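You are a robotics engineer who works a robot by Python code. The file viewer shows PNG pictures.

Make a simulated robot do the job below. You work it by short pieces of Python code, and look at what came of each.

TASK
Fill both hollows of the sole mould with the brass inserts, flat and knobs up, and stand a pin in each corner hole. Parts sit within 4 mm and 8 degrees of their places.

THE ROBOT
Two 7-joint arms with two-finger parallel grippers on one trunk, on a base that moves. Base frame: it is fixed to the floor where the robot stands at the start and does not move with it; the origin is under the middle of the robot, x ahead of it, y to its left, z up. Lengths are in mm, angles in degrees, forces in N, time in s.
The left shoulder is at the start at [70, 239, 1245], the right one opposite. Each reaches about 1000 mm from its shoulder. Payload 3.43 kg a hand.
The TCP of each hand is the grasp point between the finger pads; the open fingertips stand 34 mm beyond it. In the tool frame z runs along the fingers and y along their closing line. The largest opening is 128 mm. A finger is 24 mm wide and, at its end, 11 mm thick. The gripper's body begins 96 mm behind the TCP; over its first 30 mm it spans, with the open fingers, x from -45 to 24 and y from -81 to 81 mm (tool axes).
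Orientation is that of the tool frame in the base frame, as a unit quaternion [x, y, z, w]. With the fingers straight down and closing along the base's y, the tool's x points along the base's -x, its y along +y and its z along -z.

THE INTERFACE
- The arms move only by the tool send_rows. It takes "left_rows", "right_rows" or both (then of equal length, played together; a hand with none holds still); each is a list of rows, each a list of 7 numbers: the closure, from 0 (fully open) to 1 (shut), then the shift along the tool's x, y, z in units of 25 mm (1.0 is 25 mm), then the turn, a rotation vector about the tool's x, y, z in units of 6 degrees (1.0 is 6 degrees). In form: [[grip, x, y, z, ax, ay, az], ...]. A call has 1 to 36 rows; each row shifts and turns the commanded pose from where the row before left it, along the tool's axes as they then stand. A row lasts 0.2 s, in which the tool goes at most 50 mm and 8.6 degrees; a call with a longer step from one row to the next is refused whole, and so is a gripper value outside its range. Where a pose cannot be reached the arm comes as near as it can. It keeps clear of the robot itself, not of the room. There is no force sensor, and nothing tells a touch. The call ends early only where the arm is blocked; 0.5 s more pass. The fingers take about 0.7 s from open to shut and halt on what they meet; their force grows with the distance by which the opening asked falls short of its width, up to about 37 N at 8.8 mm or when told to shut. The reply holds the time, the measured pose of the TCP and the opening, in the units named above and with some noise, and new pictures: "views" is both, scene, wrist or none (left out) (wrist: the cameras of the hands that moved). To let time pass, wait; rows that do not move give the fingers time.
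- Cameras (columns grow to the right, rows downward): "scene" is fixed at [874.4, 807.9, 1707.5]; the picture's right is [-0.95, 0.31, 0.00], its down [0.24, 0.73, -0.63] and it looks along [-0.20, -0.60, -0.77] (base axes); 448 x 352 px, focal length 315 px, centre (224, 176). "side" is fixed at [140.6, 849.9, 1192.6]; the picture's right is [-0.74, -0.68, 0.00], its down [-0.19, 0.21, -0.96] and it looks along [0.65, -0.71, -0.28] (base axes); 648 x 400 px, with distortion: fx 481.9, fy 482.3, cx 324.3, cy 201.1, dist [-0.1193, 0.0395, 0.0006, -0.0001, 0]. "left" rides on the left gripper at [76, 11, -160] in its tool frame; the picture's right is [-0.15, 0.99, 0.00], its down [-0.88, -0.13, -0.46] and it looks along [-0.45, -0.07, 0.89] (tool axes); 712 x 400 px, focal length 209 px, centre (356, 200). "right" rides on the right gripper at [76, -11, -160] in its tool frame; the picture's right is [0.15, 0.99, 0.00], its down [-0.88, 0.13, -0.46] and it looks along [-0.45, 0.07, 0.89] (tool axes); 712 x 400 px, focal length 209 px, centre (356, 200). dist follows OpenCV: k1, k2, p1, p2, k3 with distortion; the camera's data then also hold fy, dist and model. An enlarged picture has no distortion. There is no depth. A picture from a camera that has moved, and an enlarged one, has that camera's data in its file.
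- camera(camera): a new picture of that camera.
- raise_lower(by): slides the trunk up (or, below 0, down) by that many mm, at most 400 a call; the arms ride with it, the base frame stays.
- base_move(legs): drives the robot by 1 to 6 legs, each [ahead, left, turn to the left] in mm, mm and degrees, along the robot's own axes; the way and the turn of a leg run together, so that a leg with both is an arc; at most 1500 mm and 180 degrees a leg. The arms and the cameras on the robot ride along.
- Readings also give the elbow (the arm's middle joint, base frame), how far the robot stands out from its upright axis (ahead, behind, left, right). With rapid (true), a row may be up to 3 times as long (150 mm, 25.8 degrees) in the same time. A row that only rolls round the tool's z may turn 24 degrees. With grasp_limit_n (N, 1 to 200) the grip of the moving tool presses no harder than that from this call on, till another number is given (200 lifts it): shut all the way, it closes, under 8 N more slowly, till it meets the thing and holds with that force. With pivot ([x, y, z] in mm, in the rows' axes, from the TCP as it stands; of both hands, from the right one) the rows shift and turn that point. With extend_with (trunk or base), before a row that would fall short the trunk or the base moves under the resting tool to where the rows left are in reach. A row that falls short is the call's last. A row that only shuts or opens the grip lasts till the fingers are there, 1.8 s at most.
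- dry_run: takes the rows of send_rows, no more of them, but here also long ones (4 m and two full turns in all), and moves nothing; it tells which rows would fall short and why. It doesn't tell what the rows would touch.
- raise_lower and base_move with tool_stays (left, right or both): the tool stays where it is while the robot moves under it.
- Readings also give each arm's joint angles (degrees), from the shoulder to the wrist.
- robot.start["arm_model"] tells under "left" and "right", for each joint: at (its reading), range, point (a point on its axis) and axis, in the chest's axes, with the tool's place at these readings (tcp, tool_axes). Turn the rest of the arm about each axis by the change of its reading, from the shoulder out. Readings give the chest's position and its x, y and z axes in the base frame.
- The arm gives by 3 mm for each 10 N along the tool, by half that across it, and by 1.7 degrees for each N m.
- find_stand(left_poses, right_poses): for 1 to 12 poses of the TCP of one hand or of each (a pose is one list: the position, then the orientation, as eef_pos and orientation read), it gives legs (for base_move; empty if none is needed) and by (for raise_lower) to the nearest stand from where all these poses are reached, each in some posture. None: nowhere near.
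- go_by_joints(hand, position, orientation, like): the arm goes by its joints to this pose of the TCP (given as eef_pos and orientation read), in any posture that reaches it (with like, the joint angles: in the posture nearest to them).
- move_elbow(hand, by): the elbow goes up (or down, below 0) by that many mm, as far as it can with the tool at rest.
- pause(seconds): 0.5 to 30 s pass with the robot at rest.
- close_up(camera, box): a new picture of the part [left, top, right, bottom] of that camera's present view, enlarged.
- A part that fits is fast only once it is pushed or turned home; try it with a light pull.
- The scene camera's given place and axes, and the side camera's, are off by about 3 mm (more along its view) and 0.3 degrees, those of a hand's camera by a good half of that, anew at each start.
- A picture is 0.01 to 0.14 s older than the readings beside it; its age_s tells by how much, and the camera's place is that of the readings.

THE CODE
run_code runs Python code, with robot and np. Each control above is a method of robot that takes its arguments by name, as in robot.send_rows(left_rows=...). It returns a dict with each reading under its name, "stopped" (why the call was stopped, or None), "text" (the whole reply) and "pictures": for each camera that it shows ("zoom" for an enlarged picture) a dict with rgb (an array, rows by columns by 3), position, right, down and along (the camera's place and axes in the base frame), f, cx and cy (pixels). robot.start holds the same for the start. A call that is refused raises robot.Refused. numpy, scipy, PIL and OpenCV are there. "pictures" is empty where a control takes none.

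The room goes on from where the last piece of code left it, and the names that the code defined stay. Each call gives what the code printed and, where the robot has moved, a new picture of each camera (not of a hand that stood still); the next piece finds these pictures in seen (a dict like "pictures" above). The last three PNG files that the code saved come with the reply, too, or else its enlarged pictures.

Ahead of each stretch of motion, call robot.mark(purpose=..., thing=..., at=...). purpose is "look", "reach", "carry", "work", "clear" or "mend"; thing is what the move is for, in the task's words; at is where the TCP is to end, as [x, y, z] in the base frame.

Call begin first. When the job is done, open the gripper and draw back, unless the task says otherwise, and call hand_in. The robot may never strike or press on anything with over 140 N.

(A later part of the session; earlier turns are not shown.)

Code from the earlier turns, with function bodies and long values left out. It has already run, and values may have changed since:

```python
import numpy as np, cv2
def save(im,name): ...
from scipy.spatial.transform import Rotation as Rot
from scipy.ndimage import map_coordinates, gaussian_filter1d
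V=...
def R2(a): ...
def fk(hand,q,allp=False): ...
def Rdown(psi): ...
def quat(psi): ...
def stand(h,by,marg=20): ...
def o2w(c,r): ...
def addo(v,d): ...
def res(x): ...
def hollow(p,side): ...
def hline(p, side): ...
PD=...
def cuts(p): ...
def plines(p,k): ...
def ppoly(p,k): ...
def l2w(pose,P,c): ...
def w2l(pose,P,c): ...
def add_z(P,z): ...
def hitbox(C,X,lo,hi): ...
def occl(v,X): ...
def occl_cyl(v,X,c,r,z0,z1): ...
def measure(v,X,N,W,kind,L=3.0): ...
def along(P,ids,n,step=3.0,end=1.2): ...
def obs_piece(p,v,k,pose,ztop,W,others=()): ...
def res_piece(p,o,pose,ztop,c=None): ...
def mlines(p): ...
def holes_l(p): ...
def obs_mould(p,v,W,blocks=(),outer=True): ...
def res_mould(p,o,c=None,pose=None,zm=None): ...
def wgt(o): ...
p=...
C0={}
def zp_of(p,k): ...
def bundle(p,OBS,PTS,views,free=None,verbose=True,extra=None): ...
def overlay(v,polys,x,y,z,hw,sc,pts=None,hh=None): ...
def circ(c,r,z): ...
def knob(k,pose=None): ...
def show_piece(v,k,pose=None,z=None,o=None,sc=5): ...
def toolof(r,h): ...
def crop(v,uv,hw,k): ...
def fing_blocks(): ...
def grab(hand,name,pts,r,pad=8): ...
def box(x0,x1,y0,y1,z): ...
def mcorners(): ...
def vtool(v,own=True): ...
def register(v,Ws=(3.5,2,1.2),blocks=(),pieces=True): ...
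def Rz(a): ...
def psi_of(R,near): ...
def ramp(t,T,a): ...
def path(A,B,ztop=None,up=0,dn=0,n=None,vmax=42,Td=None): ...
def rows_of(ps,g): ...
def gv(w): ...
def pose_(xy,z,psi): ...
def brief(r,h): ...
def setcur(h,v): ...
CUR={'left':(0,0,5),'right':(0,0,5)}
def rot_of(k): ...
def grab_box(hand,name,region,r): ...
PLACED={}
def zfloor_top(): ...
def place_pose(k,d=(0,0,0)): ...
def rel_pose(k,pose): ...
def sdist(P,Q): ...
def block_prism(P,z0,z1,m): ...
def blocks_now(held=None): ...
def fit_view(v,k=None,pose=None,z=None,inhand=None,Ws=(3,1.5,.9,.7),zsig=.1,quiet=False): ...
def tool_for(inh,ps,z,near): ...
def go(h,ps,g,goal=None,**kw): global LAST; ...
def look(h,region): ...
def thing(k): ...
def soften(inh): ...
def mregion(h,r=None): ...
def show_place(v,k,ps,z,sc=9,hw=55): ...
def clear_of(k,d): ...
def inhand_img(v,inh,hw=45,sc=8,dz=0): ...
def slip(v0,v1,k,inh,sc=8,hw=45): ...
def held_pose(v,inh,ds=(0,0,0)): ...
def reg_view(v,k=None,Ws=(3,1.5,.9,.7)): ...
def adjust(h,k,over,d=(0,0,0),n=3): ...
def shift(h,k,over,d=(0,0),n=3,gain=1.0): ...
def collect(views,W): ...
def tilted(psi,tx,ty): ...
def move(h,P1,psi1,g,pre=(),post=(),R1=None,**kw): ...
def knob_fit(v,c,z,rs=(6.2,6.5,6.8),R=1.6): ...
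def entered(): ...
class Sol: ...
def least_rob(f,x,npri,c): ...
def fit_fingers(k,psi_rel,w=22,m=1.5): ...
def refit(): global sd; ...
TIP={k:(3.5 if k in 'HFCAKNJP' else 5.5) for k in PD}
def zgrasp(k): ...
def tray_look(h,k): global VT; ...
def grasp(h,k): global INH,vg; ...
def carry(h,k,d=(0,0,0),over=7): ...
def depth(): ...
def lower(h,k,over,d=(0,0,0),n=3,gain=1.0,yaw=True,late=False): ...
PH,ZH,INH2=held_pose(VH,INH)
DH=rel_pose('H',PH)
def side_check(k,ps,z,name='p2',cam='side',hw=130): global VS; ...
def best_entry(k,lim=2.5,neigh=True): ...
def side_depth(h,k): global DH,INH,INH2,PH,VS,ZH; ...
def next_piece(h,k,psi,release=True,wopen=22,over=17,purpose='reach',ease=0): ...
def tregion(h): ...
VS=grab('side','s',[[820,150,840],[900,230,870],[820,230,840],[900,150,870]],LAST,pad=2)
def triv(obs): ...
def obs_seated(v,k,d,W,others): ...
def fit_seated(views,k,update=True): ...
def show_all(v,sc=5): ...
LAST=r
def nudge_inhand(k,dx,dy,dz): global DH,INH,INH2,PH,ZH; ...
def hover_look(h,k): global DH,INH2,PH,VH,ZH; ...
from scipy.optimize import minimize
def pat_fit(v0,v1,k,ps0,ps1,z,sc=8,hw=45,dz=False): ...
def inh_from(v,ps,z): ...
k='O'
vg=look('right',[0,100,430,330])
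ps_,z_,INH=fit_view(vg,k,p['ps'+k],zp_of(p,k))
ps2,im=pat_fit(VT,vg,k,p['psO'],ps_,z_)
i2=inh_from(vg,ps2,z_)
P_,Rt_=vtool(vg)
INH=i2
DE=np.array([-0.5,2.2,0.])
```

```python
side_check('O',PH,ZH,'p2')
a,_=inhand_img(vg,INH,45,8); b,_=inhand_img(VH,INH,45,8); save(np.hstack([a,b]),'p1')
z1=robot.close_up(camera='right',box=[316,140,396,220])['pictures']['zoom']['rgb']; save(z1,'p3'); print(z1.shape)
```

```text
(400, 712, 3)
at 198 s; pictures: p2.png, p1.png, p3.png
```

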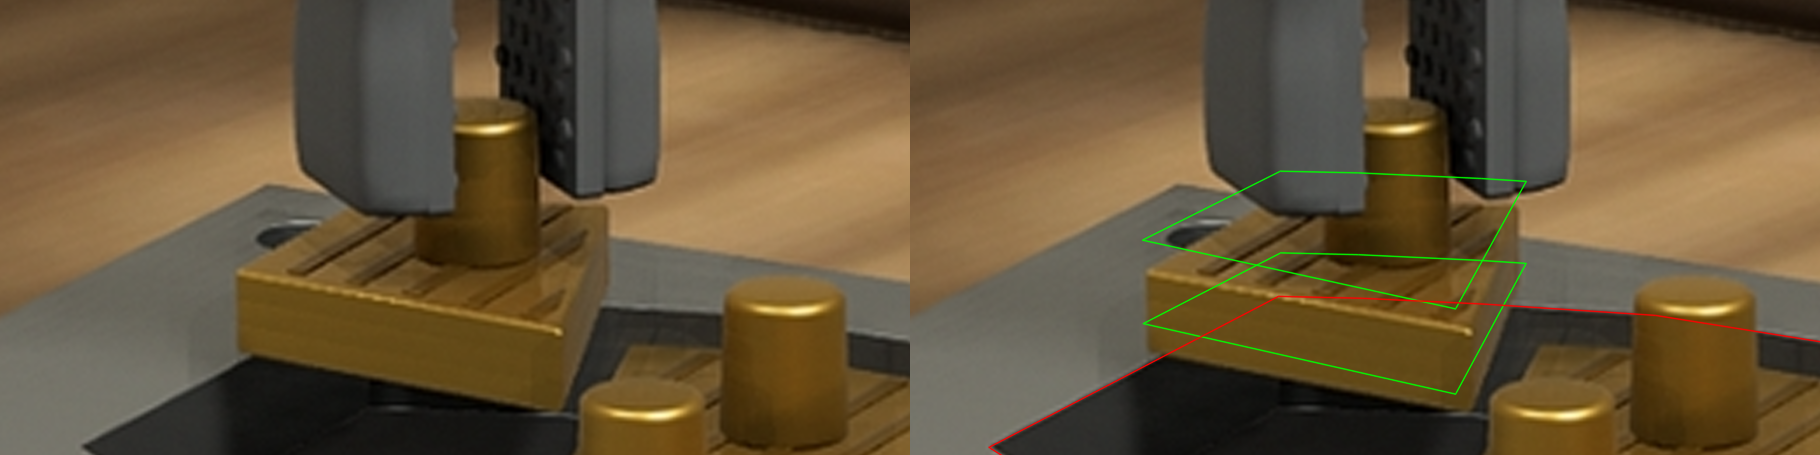

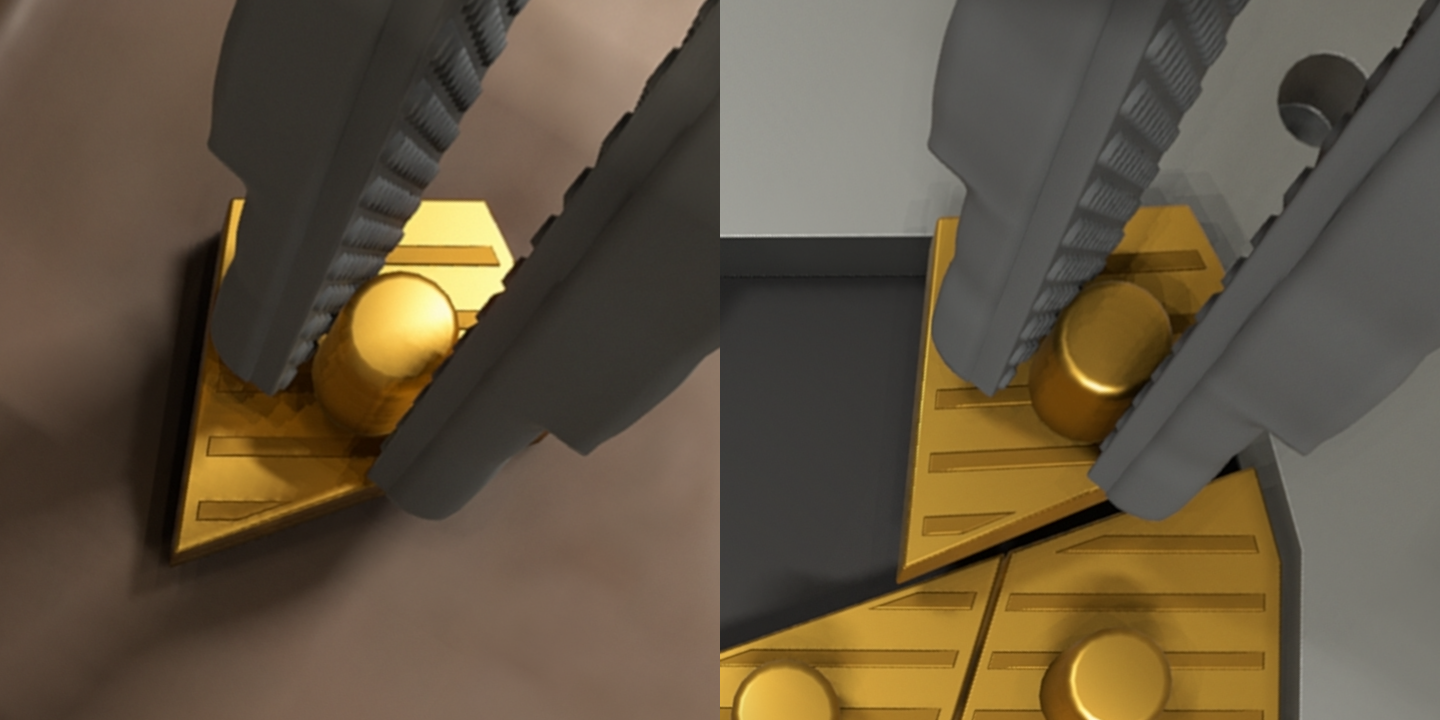

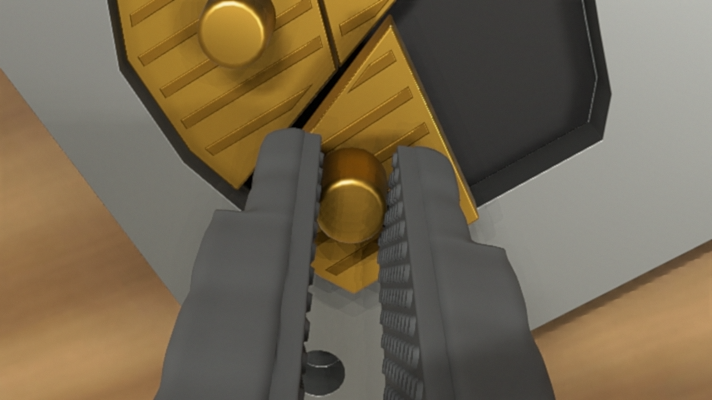

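```python
src='''
def pose6(k,x,P,dz=0):
    R=Rot.from_rotvec(np.radians([x[4],x[5],0])).as_matrix()@Rz(x[3]); return x[:3]+add_z(P-C0[k],dz)@R.T
def fit6(k,x0,views,Ws=(2.,1.2,.8),tsig=2.):
    P,ids,n,o=ppoly(p,k); pts,ii=along(P,ids,n,1.5,1.0); x=np.array(x0,float); th=p['th'][0]
    kn=[knob(j,place_pose(j,d)) for j,d in PLACED.items()]
    for W in Ws:
        OB=[]
        for v in views:
            C,_=v.pose(); X=pose6(k,x,pts); Nw=n[ii]@R2(x[3]).T; s=((X[:,:2]-C[:2])*Nw).sum(1)/(C[2]-x[2]); dz=np.where(s<-.02,-th,0.)
            X=X+add_z(0*pts,0)+dz[:,None]*(pose6(k,x,pts[:1],1)-pose6(k,x,pts[:1]))
            good=((s>-.02)|(s<-.1))&~occl_cyl(v,X,pose6(k,x,(C0[k]+p['kn'+k])[None])[0,:2],8.5,x[2],x[2]+17)
            for P_,Rt,wd in v.tools:
                c=(C-P_)@Rt; Y=(X-P_)@Rt
                for sg in(1,-1):
                    for x_,t_,z0,z1 in((12.8,11.5,-15,34.8),(13,19,-100,-5)):
                        ys=sorted([sg*(wd/2-1),sg*(wd/2+t_)]); good&=~hitbox(c,Y,np.array([-x_,ys[0],z0]),np.array([x_,ys[1],z1]))
            for c_ in kn: good&=~occl_cyl(v,X,c_,8.5,zfloor_top(),zfloor_top()+17.5)
            under=X[:,2]<p['zm'][0]
            if under.any(): good&=~under|(sdist(hollow(p,PD[k][0]),w2l(p['mp'],v.back(v.proj(X),p['zm'][0])[:,:2],0))>.6)
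            ok,uv,ppm,sh=measure(v,X[good],Nw[good],W*(1 if v.cam!='side' else 2),'brass',1.5,top=(dz==0)[good])
            OB.append((v,uv[ok],pts[good][ok],dz[good][ok],n[ii][good][ok],ppm[ok]))
        def f(x):
            r=[]
            for v,uv,q,dz,nn,ppm in OB:
                if not len(uv): continue
                ez=pose6(k,x,q[:1],1)-pose6(k,x,q[:1]); a=v.proj(pose6(k,x,q)+dz[:,None]*ez); b=v.proj(pose6(k,x,q+nn[:,::-1]*[-1,1])+dz[:,None]*ez)
                t=(b-a)/np.linalg.norm(b-a,axis=1,keepdims=True); r.append(((uv-a)*t[:,::-1]*[-1,1]).sum(1)/np.sqrt(.6**2+(.1*ppm)**2))
            return np.concatenate(r+[(x-x0)/[2,2,2,4,tsig,tsig]])
        s=least_rob(f,x,6,1.5); x=s.x
    print(' fit6',np.round(x,2),'sd',np.round(np.sqrt(np.diag(np.linalg.inv(s.jac.T@s.jac))),2),'n',[len(o[1]) for o in OB],'med',np.round(np.median(abs(s.fun)),2))
    ims=[]
    for v,uv,*_ in OB:
        T,B=v.proj(pose6(k,x,P)),v.proj(pose6(k,x,P,-th)); A=np.vstack([T,B]); c=(A.min(0)+A.max(0))/2; hw=(A.max(0)-A.min(0)).max()*.62; sc=700/(2*hw)
        M=np.array([[sc,0,350-sc*c[0]],[0,sc,350-sc*c[1]]]); im=cv2.warpAffine(v.im,M,(700,700),flags=cv2.INTER_CUBIC); g=lambda u:np.round((u*sc+M[:,2])*16).astype('i4')
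        cv2.polylines(im,[g(T)],True,(0,255,0),1,cv2.LINE_AA,4); cv2.polylines(im,[g(B)],True,(0,200,255),1,cv2.LINE_AA,4)
        kc=circ(C0[k]+p['kn'+k],7,0)[:,:2]; cv2.polylines(im,[g(v.proj(pose6(k,x,kc,p['kh'][0]-.4)))],True,(255,255,255),1,cv2.LINE_AA,4)
        for u in g(uv): cv2.circle(im,tuple(u),24,(255,0,255),-1,cv2.LINE_AA,4)
        ims.append(im)
    save(np.hstack(ims),'p2'); return x
'''
open('model17.py','w').write(src); exec(src)
u=np.array([PH[0],PH[1],ZH])-VH.pose()[0]; u/=-u[2]
x0=np.array([PH[0],PH[1],ZH-3.3,PH[2]+3,0,0])
x6=fit6('O',x0,[VH,VS]); print(rel_pose('O',x6[[0,1,3]]),x6[2]-ZH)
```

```text
fit6 [9.0385e+02 3.7760e+01 8.5963e+02 1.7350e+01 6.5000e-01 1.3200e+00] sd [0.15 0.16 0.24 0.31 0.68 0.48] n [18, 53] med 0.17
[-1.06662093  2.36164683  3.07276536] -2.9030810566624723
at 198 s; pictures: p2.png
```

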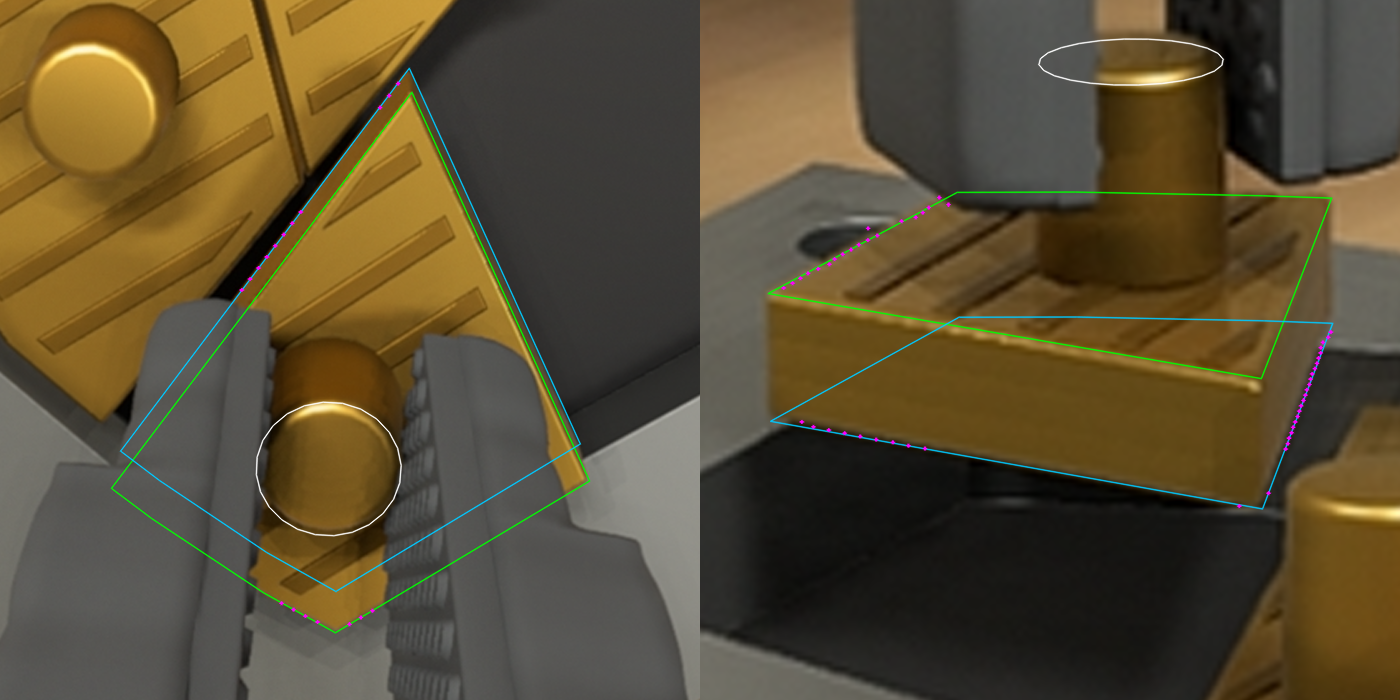

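```python
def adopt(k,x6):
    global INH,vg,PH,ZH,INH2,DH
    INH=inh_from(VH,x6[[0,1,3]],x6[2]); vg=VH; PH,ZH,INH2=held_pose(VH,INH); DH=rel_pose(k,PH); print(' adopted',np.round(INH[0],2),np.round(DH,2),round(depth(),2),clear_of(k,DH))
def both(h,k,W=(1.5,1.,.8),dz=0):
    global VS
    c=np.array([PH[0],PH[1],ZH]); VS=grab('side','s',[c+d for d in([45,45,-15],[-45,45,-15],[45,-45,15],[-45,-45,15])],LAST,pad=2)
    VS.tools=[(*vtool(VH),14.)]; x=fit6(k,np.array([PH[0],PH[1],ZH+dz,PH[2],0,0]),[VH,VS],W); print(' rel',np.round(rel_pose(k,x[[0,1,3]]),2),'dz',round(x[2]-ZH,2)); return x
adopt('O',x6)
robot.mark(purpose='carry',thing=thing('O'),at=(CUR['right'][0]-[0,0,17.5]).tolist())
lower('right','O',-2,d=(-0.5,2.2,0),n=4); x6=both('right','O')
```

```text
adopted [-1.08  2.41 44.04] [-1.07  2.36  3.07] 3.45 {'wall': 1.27, 'E': 0.55, 'A': -0.6}
t 199.1 right [902.5  36.1 897.6] psi -27.66 tilt [-0.14 -0.08] w 13.4 q [70.6, 54.6, -78.7, 99.7, -101.8, 87.2, -76.9] elb [780.5, -284.0, 1160.2] chest z 1244.1 stopped None
r91 own [ 0.7   0.25 -0.12  0.04 -0.04  0.01] sd [0.13 0.16 0.1  0.04 0.03 0.01] n [('m', 151)] med 0.36
 slip [-0.    0.    0.02] 0.98 off place [-0.65  2.46  0.38] bottom over rim -2.03 {'wall': 1.57, 'E': 1.55, 'A': 1.21} tool tilt [-0.11 -0.04]
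 asked [ 0.5   0.08 -5.45] -3.07 error [-0.35  0.29 -0.04]
 fit6 [9.0426e+02 3.8020e+01 8.5414e+02 1.4630e+01 1.2000e-01 1.1000e+00] sd [0.15 0.14 0.16 0.29 0.47 0.39] n [10, 42] med 0.35
 rel [-0.6   2.51  0.35] dz -0.01
at 199 s; pictures: scene, right, side, p1.png, p2.png
```

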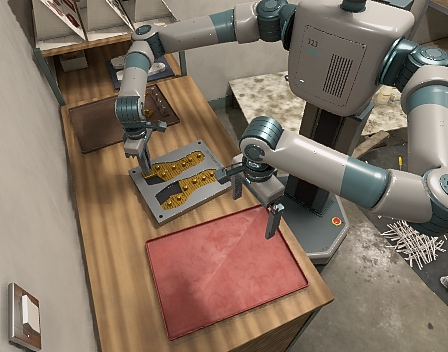

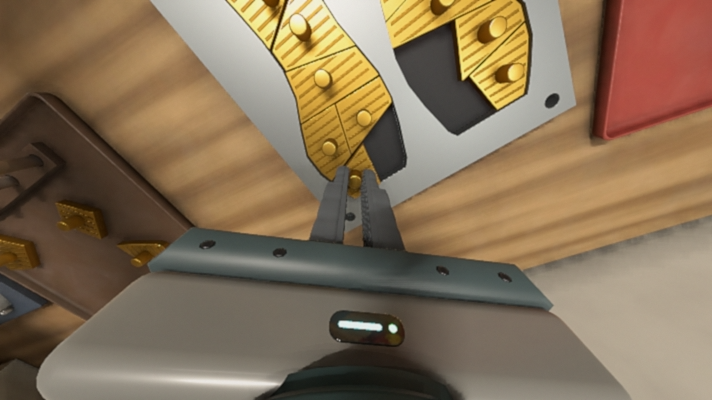

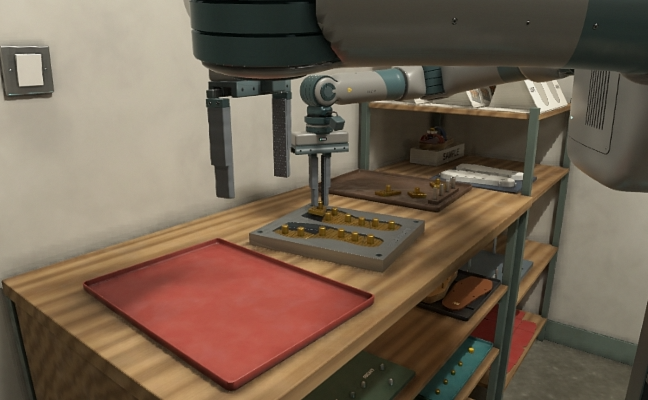

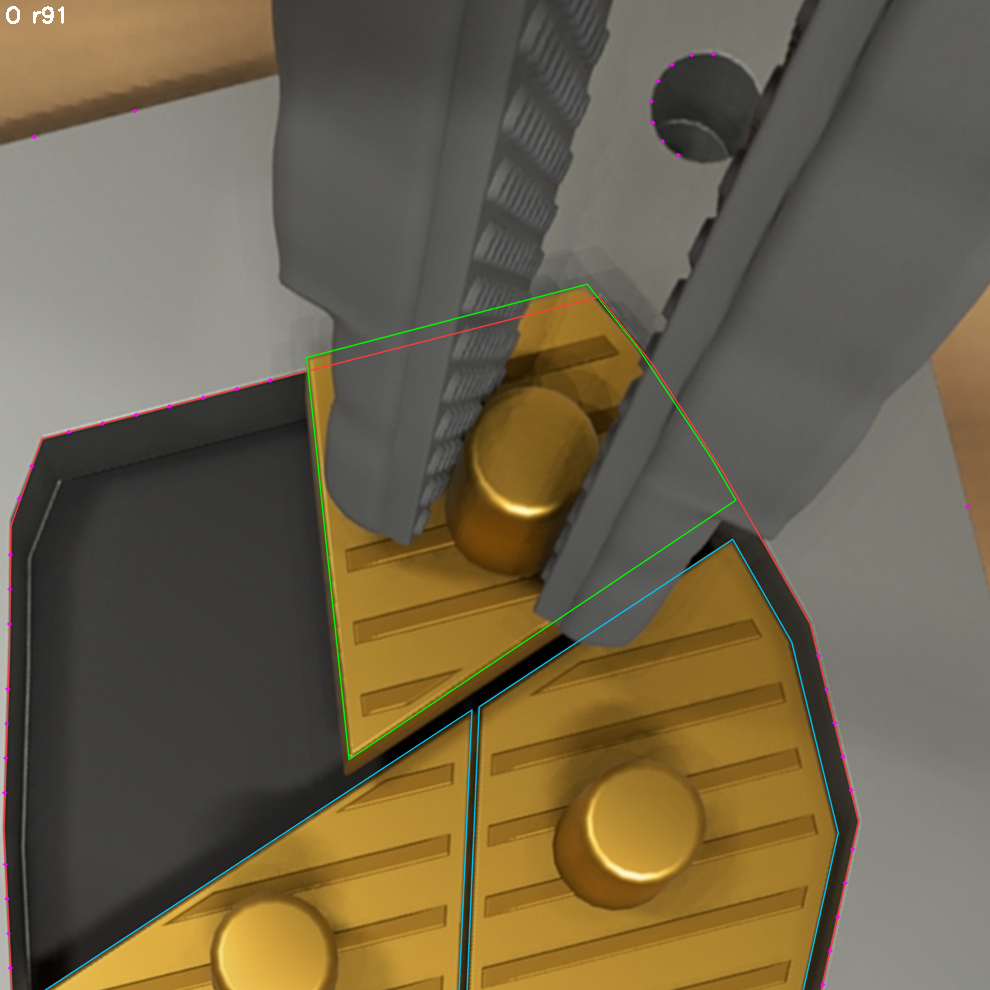

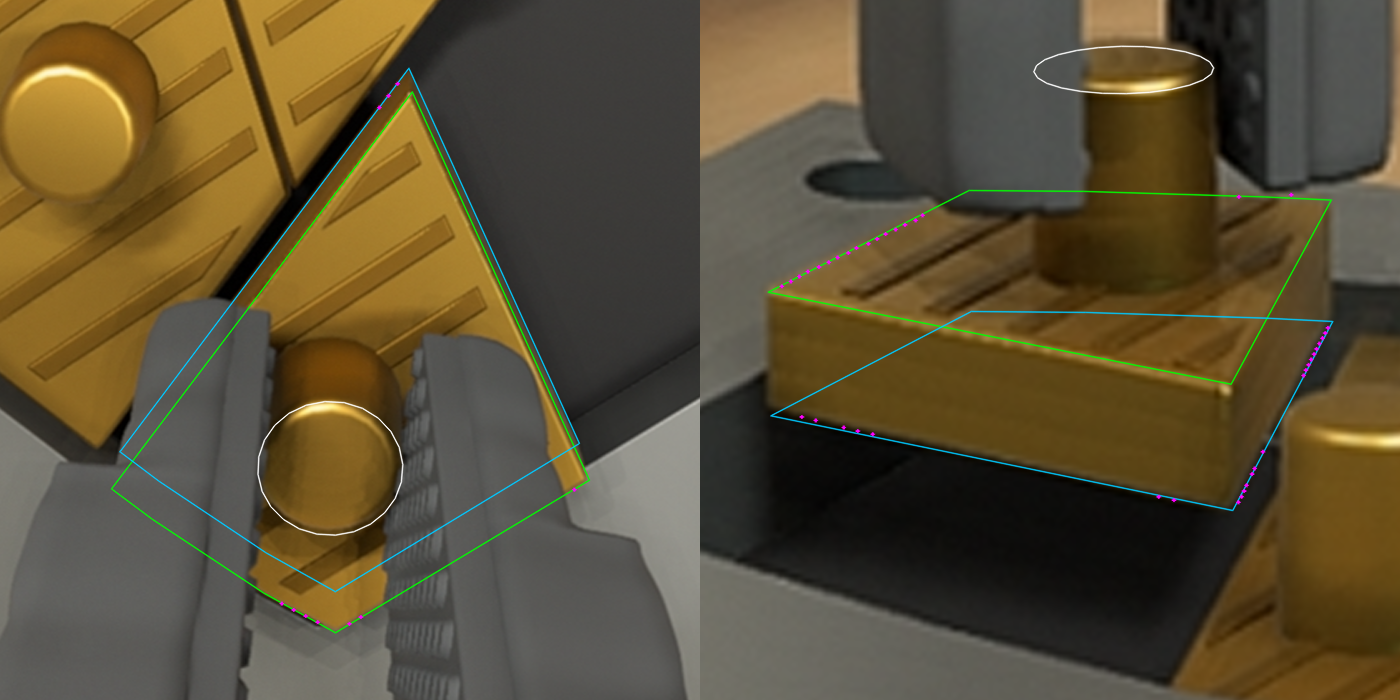

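```python
for d in [(0,0,0),(-0.3,-0.5,0),(-0.5,-0.8,0),(-0.6,-1.1,0),(-0.8,-1.2,0),(-0.2,-0.3,0)]:
    d=np.array(d,float); c=clear_of('O',d); PLACED['O']=d; print(d,c,clear_of('L',np.zeros(3))); del PLACED['O']
```

```text
[0. 0. 0.] {'wall': 1.02, 'E': 1.43, 'A': 1.22} {'wall': 1.02, 'A': 1.08, 'O': 0.99}
[-0.3 -0.5  0. ] {'wall': 0.62, 'E': 0.98, 'A': 0.77} {'wall': 1.02, 'A': 1.08, 'O': 1.53}
[-0.5 -0.8  0. ] {'wall': 0.39, 'E': 0.69, 'A': 0.48} {'wall': 1.02, 'A': 1.08, 'O': 1.86}
[-0.6 -1.1  0. ] {'wall': 0.12, 'E': 0.5, 'A': 0.29} {'wall': 1.02, 'A': 1.08, 'O': 2.17}
[-0.8 -1.2  0. ] {'wall': 0.08, 'E': 0.28, 'A': 0.07} {'wall': 1.02, 'A': 1.08, 'O': 2.3}
[-0.2 -0.3  0. ] {'wall': 0.79, 'E': 1.14, 'A': 0.93} {'wall': 1.02, 'A': 1.08, 'O': 1.32}
at 199 s; pictures: none, as the robot has not moved
```

```python
lower('right','O',-14.0,d=(-0.5,-0.4,0),n=5,late=True)
```

```text
t 200.3 right [904.5  34.2 885.8] psi -28.24 tilt [-0.22  0.06] w 13.4 q [70.3, 54.7, -80.2, 98.9, -102.2, 85.4, -76.9] elb [779.3, -283.8, 1159.3] chest z 1245.7 stopped None
r92 own [ 0.93  1.04 -0.95 -0.02 -0.04 -0.1 ] sd [0.1  0.15 0.09 0.04 0.03 0.01] n [('m', 153), ('M', 2)] med 0.45
 slip [0.01 0.02 0.05] 0.97 off place [-0.19 -0.55 -0.1 ] bottom over rim -13.62 {'wall': 0.55, 'E': 1.03, 'A': 0.91} tool tilt [-0.17 -0.01]
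 asked [  0.84  -2.73 -11.97] -0.38 error [ 0.37 -0.09  0.38]
at 200 s; pictures: scene, right, side, p1.png
```

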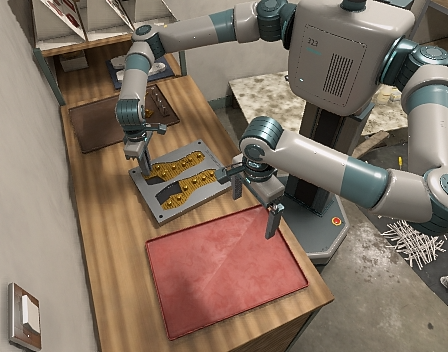

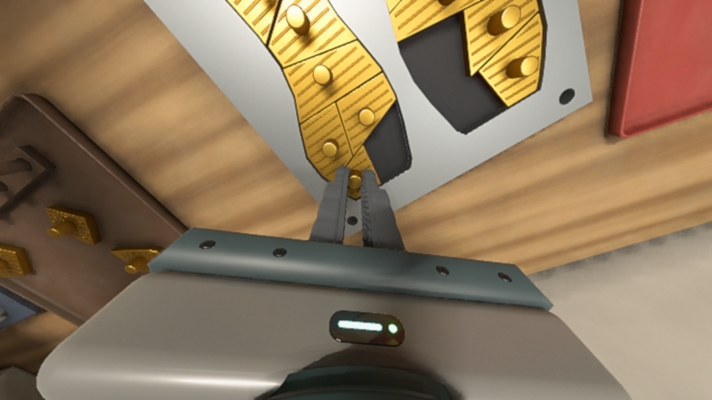

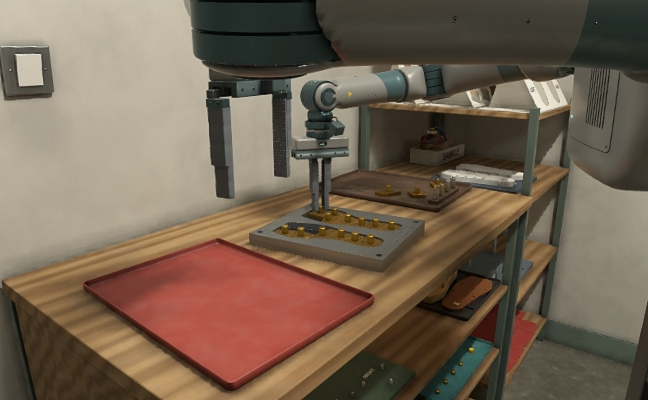

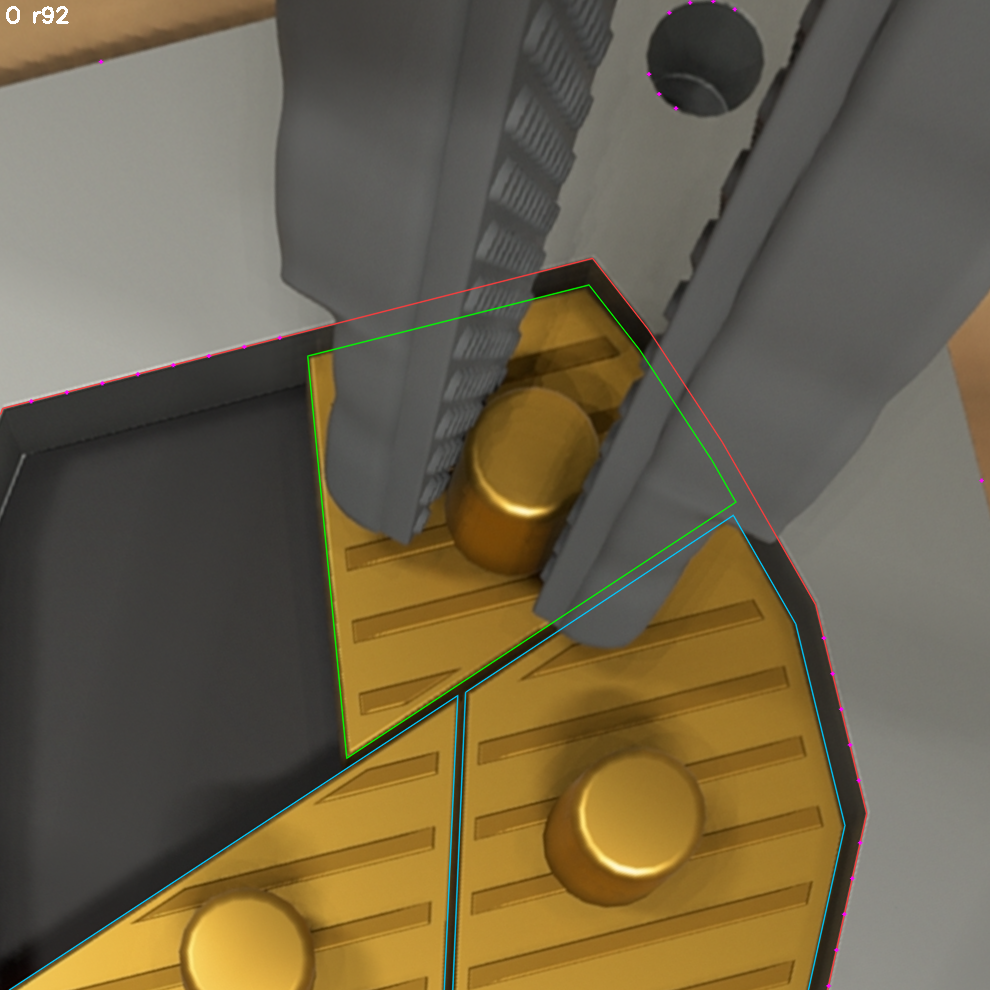

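```python
PLACED['O']=DH.copy(); V[VH.name]=VH; TIP['M']=TIP['L']=5.8
next_piece('right','P',-84); tray_look('right','P'); save(show_piece(VT,'P',sc=7),'p1')
```

```text
t 200.8 right [904.9  34.1 885.4] psi -28.24 tilt [-0.22  0.06] w 22.7 q [70.2, 54.7, -80.2, 98.9, -102.2, 85.3, -77.1] elb [779.3, -283.8, 1159.3] chest z 1245.7 stopped None
t 204.8 right [ 860.1 -458.3  888.4] psi -84.0 tilt [-0.33  0.14] w 30.1 q [59.6, 102.7, -87.5, 91.7, -83.6, 62.8, -77.3] elb [561.4, -522.4, 1280.0] chest z 1244.0 stopped None
r93 own [ 0.41 -1.46 -0.96 -0.12  0.15 -0.32] sd [0.41 0.41 0.19 0.1  0.1  0.05] n [('P', 27), ('M', 16)] med 0.38
 tool [ 860.38 -458.79  886.89] knob off [1.2  1.21] psi -84.3 cmd -84 tilt [-0.17  0.27]
at 205 s; pictures: scene, right, side, p1.png
```

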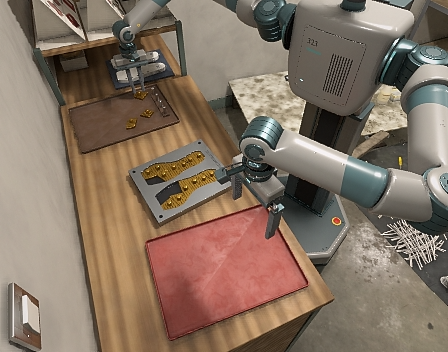

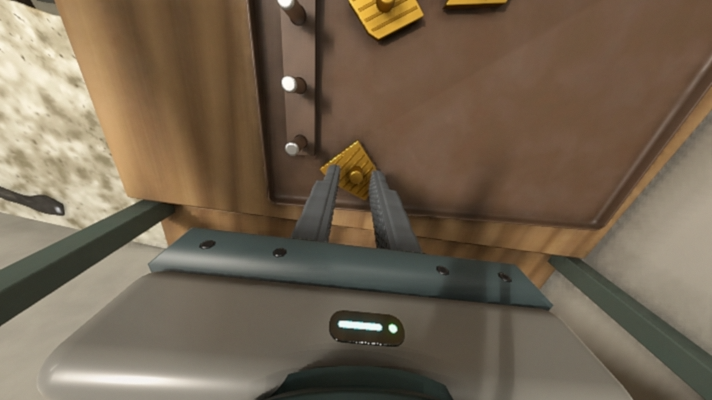

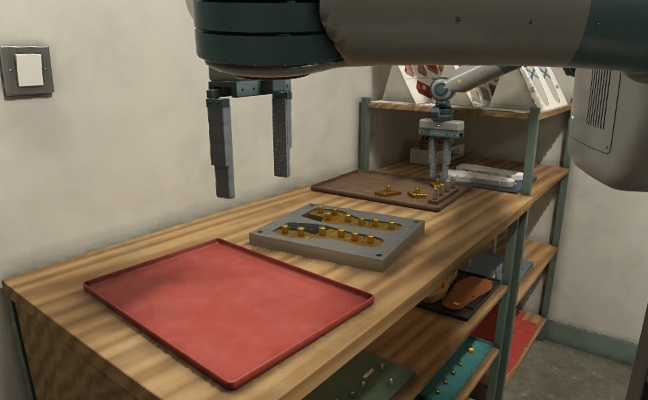

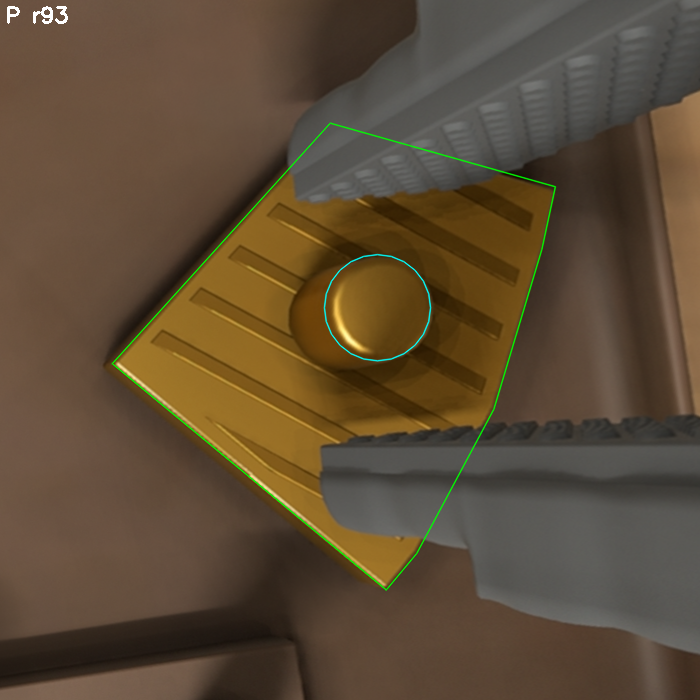

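```python
VP1=look('right',[255,0,520,215]); fit_view(VP1); V[VP1.name]=VP1
grasp('right','P')
ps1=held_pose(vg,INH)[0]; ps2,im=pat_fit(VT,vg,'P',p['psP'],ps1,zp_of(p,'P')); print(ps1-p['psP'],ps2-p['psP']); save(im,'p1')
VP2=look('right',[255,0,520,215]); VP2.own=vg.own.copy(); V[VP2.name]=VP2
```

```text
r94 own [ 0.08 -1.08 -2.27 -0.16 -0.01 -0.03] sd [0.39 0.4  0.19 0.1  0.09 0.06] n [('P', 26), ('M', 11), ('L', 8)] med 0.29
knob fit 0.64 -0.2 -1.0 6.5
t 206.2 right [ 862.4 -458.7  868.1] psi -84.0 tilt [-0.41  0.06] w 13.8 q [58.6, 101.3, -88.9, 90.5, -83.4, 60.4, -77.4] elb [574.0, -522.6, 1268.9] chest z 1243.9 stopped None
r95 own [ 0.09 -0.19 -0.05 -0.01 -0.01 -0.  ] sd [0.86 0.86 0.9  0.12 0.12 0.12] n [] med 0.11
 piece P shift [-0.39 -2.27  0.19  0.  ] sd [0.96 0.97 0.2  0.1 ] z 832.16 [(28, 16, -0.0), (30, 9, 0.01)]
 in hand [-2.32 -5.39 37.1 ] [47.47  0.19 -0.34]
 pattern [0.23 1.1  0.16] 0.91 49206
[-0.38876467 -2.27325589  0.18569126] [ 0.33383041 -1.41271743  0.34516141]
at 206 s; pictures: scene, right, side, p2.png
```

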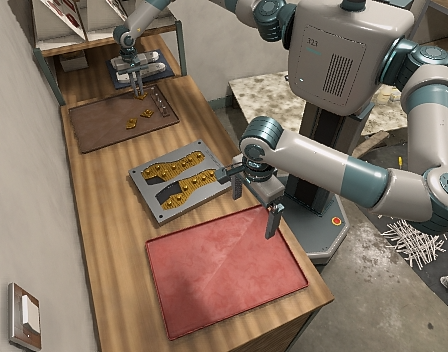

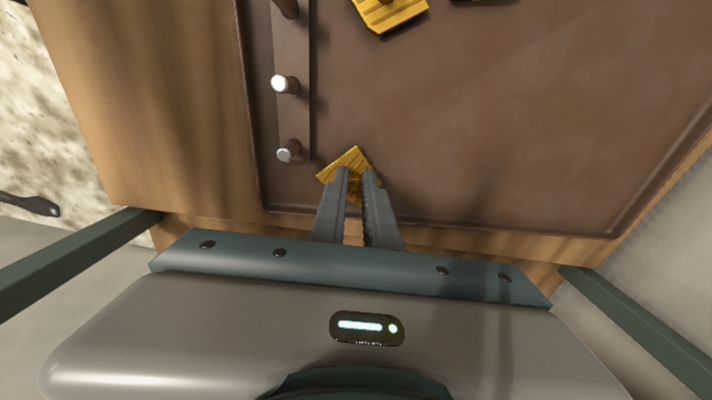

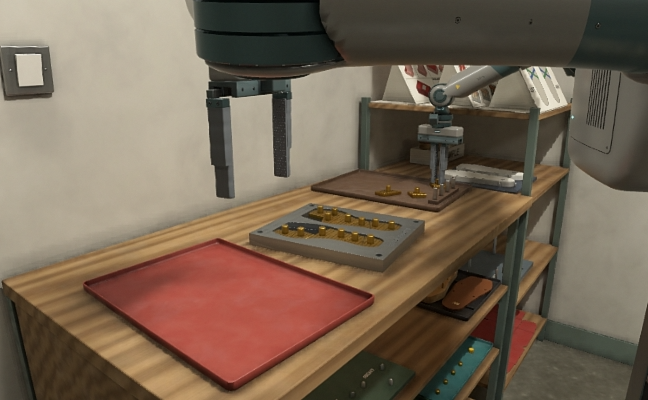

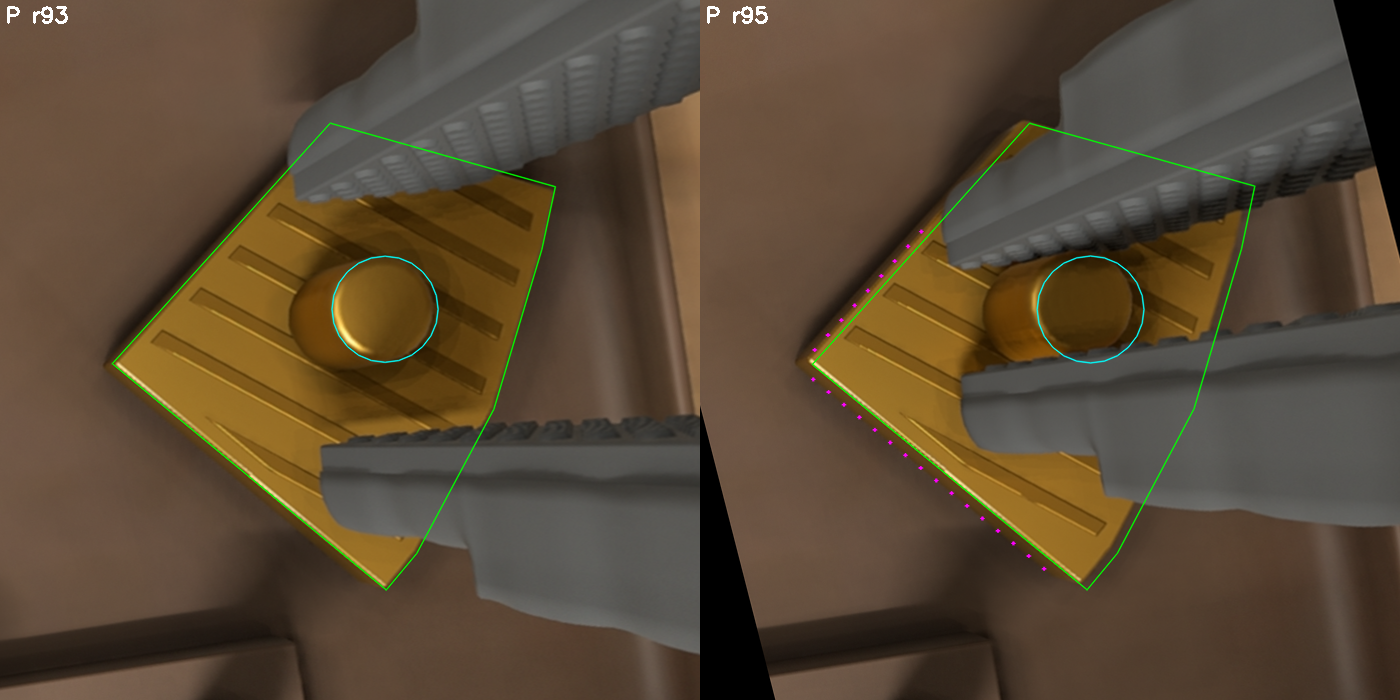

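```python
k='P'; VP2.own=np.zeros(6); ps1,z_,_=fit_view(VP2,k,p['psP'],zp_of(p,k)); vg=VP2
ps2,im=pat_fit(VT,vg,k,p['psP'],ps1,z_); ps2,im=pat_fit(VT,vg,k,p['psP'],ps2,z_); print(ps2-p['psP'])
INH=inh_from(vg,ps2,z_); setcur('right',vg); P_,Rt_=vtool(vg); print(np.round(INH[0],2),'knob in tool',Rt_.T@(add_z(knob(k,ps2),z_+10)-P_))
save(show_piece(vg,k,ps2,z_,None,sc=9),'p3')
for d in [(0,0,0),(0.5,0.3,0),(1,0.3,0),(1,0.6,0),(1.5,0.6,0),(1,0,0),(0.6,-.3,0),(-0.5,0,0),(-0.5,-0.5,0),(-0.8,-0.3,0)]:
    d=np.array(d,float); c=clear_of('P',d); PLACED['P']=d; print(d,c,clear_of('M',np.zeros(3))); del PLACED['P']
```

```text
r96 own [ 0.99 -0.57 -0.49 -0.05 -0.03 -0.07] sd [0.41 0.64 0.75 0.11 0.11 0.11] n [('M', 10)] med 0.23
 piece P shift [ 0.46 -1.41  0.1   0.  ] sd [0.32 0.37 0.19 0.1 ] z 832.16 [(28, 16, -0.0), (30, 9, -0.0)]
 pattern [0.23 1.05 0.16] 0.91 49252
 pattern [0.   0.04 0.03] 0.92 49624
[ 1.17414581 -0.55921746  0.29022075]
[-1.59 -4.57 37.27] knob in tool [-0.97084327 -0.20941788 27.24557391]
[0. 0. 0.] {'wall': 1.02, 'F': 1.34, 'J': 1.23} {'wall': 1.02, 'I': 1.11, 'J': 1.32, 'P': 0.99}
[0.5 0.3 0. ] {'wall': 1.17, 'F': 1.77, 'J': 0.82} {'wall': 1.02, 'I': 1.11, 'J': 1.32, 'P': 0.44}
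[1.  0.3 0. ] {'wall': 1.03, 'F': 2.26, 'J': 0.7} {'wall': 1.02, 'I': 1.11, 'J': 1.32, 'P': -0.05}
[1.  0.6 0. ] {'wall': 1.32, 'F': 2.2, 'J': 0.41} {'wall': 1.02, 'I': 1.11, 'J': 1.32, 'P': -0.12}
[1.5 0.6 0. ] {'wall': 1.18, 'F': 2.69, 'J': 0.28} {'wall': 1.02, 'I': 1.11, 'J': 1.32, 'P': -0.6}
[1. 0. 0.] {'wall': 0.75, 'F': 2.32, 'J': 0.99} {'wall': 1.02, 'I': 1.11, 'J': 1.32, 'P': 0.01}
[ 0.6 -0.3  0. ] {'wall': 0.57, 'F': 1.99, 'J': 1.38} {'wall': 1.02, 'I': 1.11, 'J': 1.32, 'P': 0.47}
[-0.5  0.   0. ] {'wall': 0.92, 'F': 0.85, 'J': 1.35} {'wall': 1.02, 'I': 1.11, 'J': 1.32, 'P': 1.48}
[-0.5 -0.5  0. ] {'wall': 0.43, 'F': 0.95, 'J': 1.84} {'wall': 1.02, 'I': 1.11, 'J': 1.32, 'P': 1.59}
[-0.8 -0.3  0. ] {'wall': 0.57, 'F': 0.61, 'J': 1.71} {'wall': 1.02, 'I': 1.11, 'J': 1.32, 'P': 1.84}
at 206 s; pictures: p3.png
```

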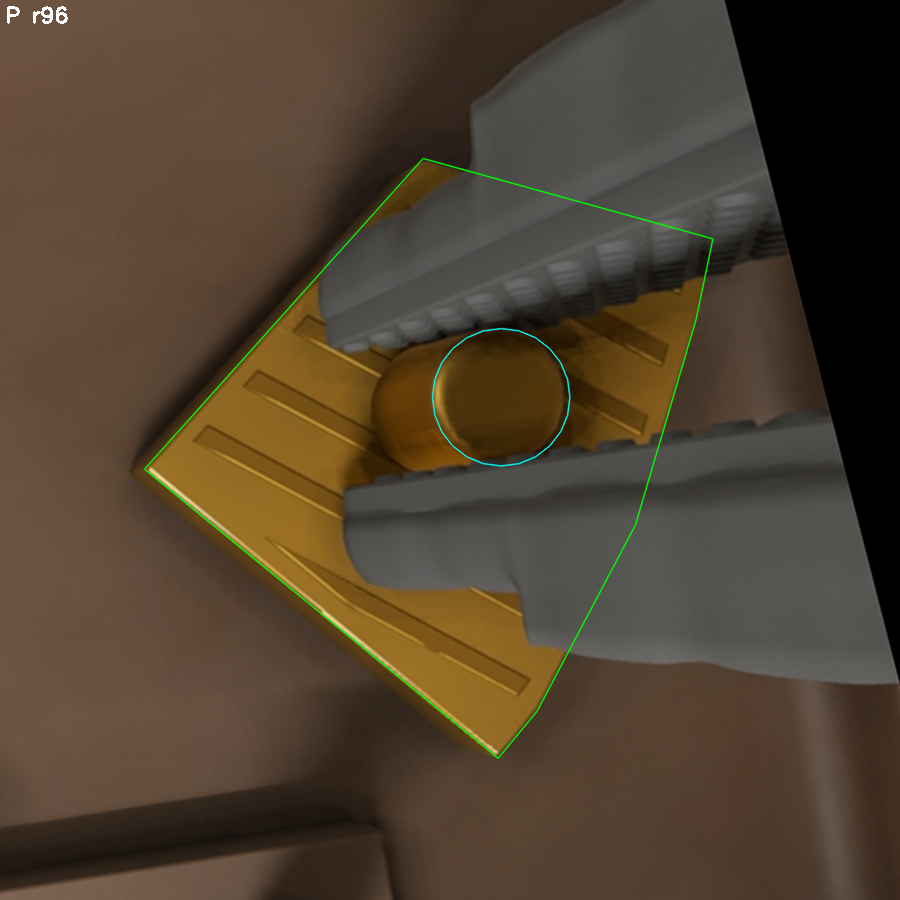

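```python
carry('right','P',d=np.array([0.2,0.7,0.])); hover_look('right','P'); x6=both('right','P')
```

```text
t 211.0 right [832.8 136.7 901.2] psi -41.69 tilt [-0.4  -0.09] w 13.7 q [71.1, 43.5, -79.2, 104.1, -103.8, 90.8, -48.0] elb [799.0, -205.6, 1141.8] chest z 1244.0 stopped None
r97 own [ 1.45 -0.06 -0.06  0.01 -0.02 -0.02] sd [0.11 0.17 0.07 0.04 0.02 0.01] n [('m', 160)] med 0.21
 slip [-0.01  0.04 -0.02] 0.79 off place [-0.58  2.2   0.14] bottom over rim 7.45 {'wall': 3.0, 'F': 0.27, 'J': -0.59} tool tilt [-0.27  0.05]
 fit6 [8.3120e+02 1.3207e+02 8.6349e+02 1.3920e+01 2.0000e-01 6.6000e-01] sd [0.14 0.06 0.11 0.17 0.24 0.2 ] n [37, 57] med 0.33
 rel [-0.78  2.22 -0.35] dz -0.15
at 211 s; pictures: scene, right, side, p1.png, p2.png
```

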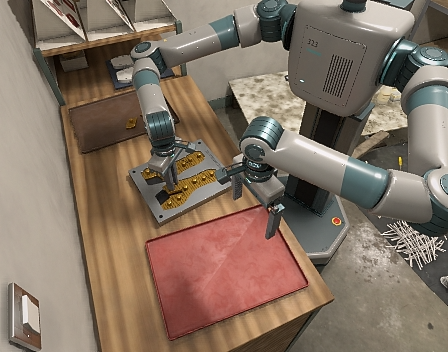

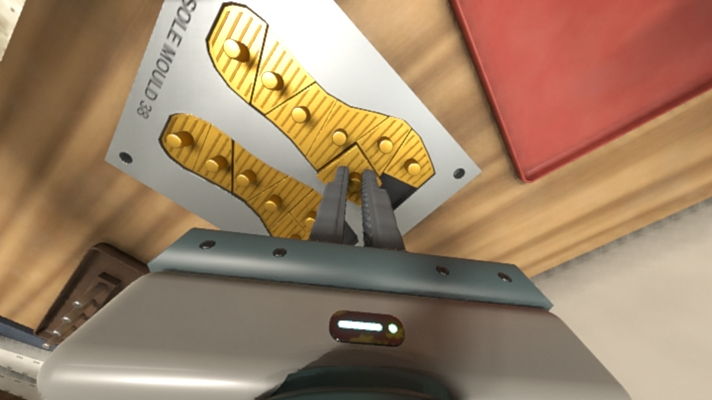

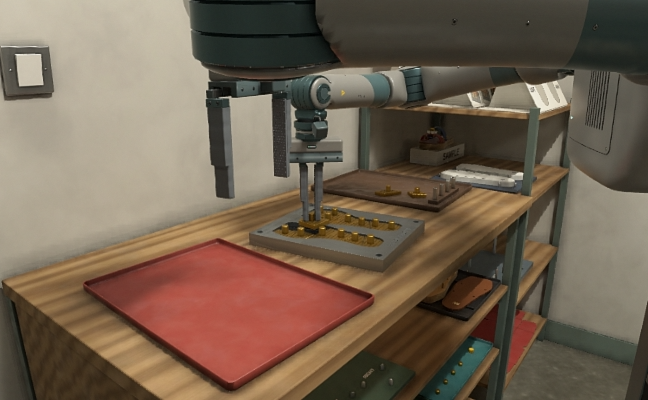

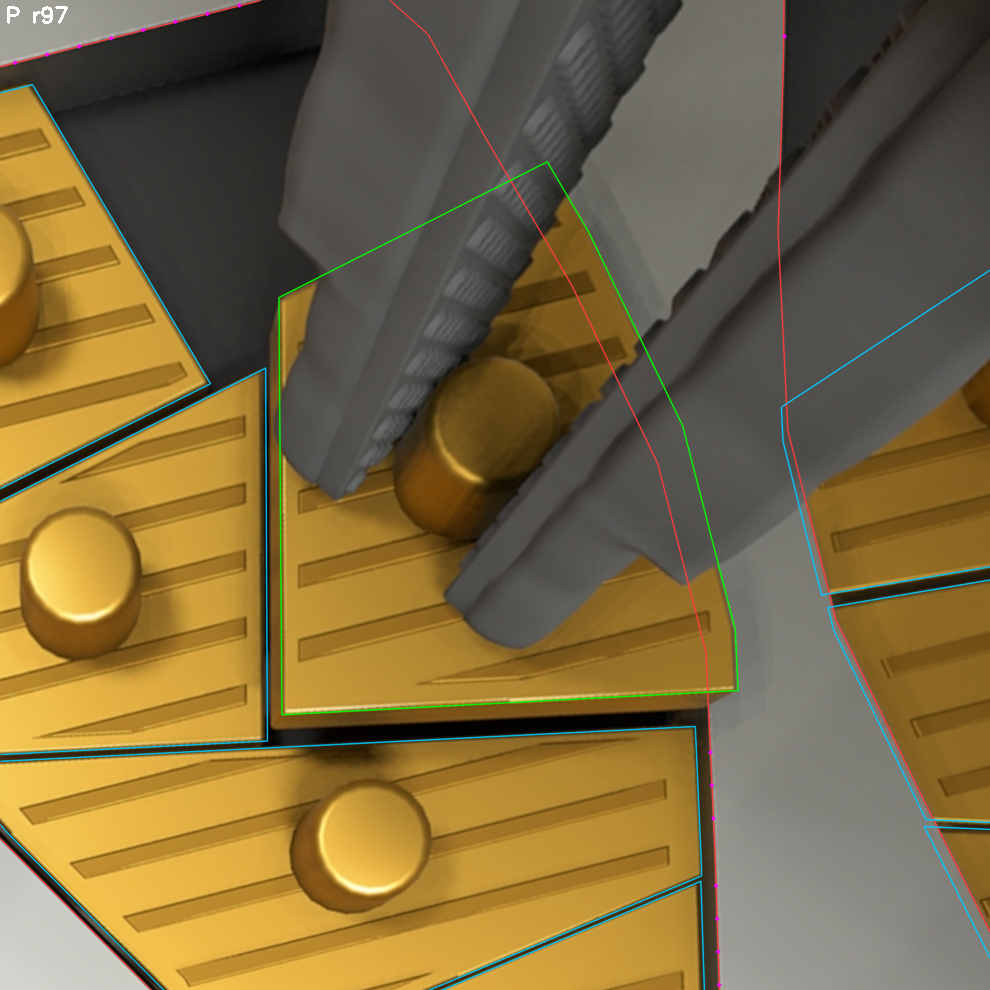

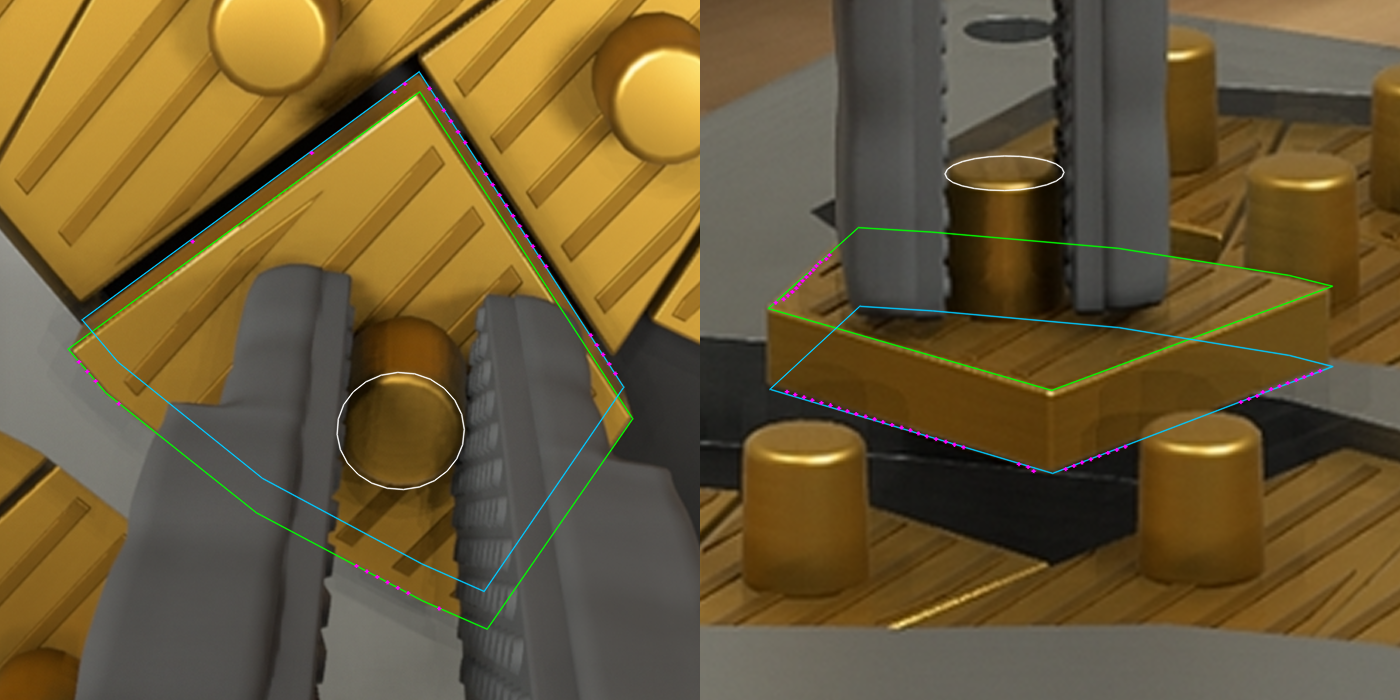

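```python
xb=x6.copy(); xb[[0,1,3]]=(x6[[0,1,3]]+PH)/2; adopt('P',xb)
lower('right','P',-2,d=(-0.1,0.5,0),n=4)
```

```text
adopted [-1.53 -4.65 37.41] [-0.68  2.21 -0.11] 7.31 {'wall': 3.08, 'F': 0.21, 'J': -0.58}
t 212.4 right [835.3 133.4 890.9] psi -41.69 tilt [-0.4  -0.09] w 13.7 q [70.3, 43.6, -79.5, 103.7, -104.5, 90.0, -48.4] elb [798.3, -203.9, 1138.1] chest z 1244.0 stopped None
r98 own [ 0.87 -0.35 -0.77  0.01 -0.07 -0.12] sd [0.1  0.16 0.06 0.04 0.02 0.01] n [('m', 164)] med 0.22
 slip [-0.01 -0.01 -0.  ] 0.99 off place [-0.28  0.31 -0.12] bottom over rim -2.21 {'wall': 1.3, 'F': 0.98, 'J': 0.95} tool tilt [-0.28  0.06]
 asked [ 0.99 -1.52 -9.31] 0 error [-0.12 -0.23 -0.21]
at 212 s; pictures: scene, right, side, p1.png
```

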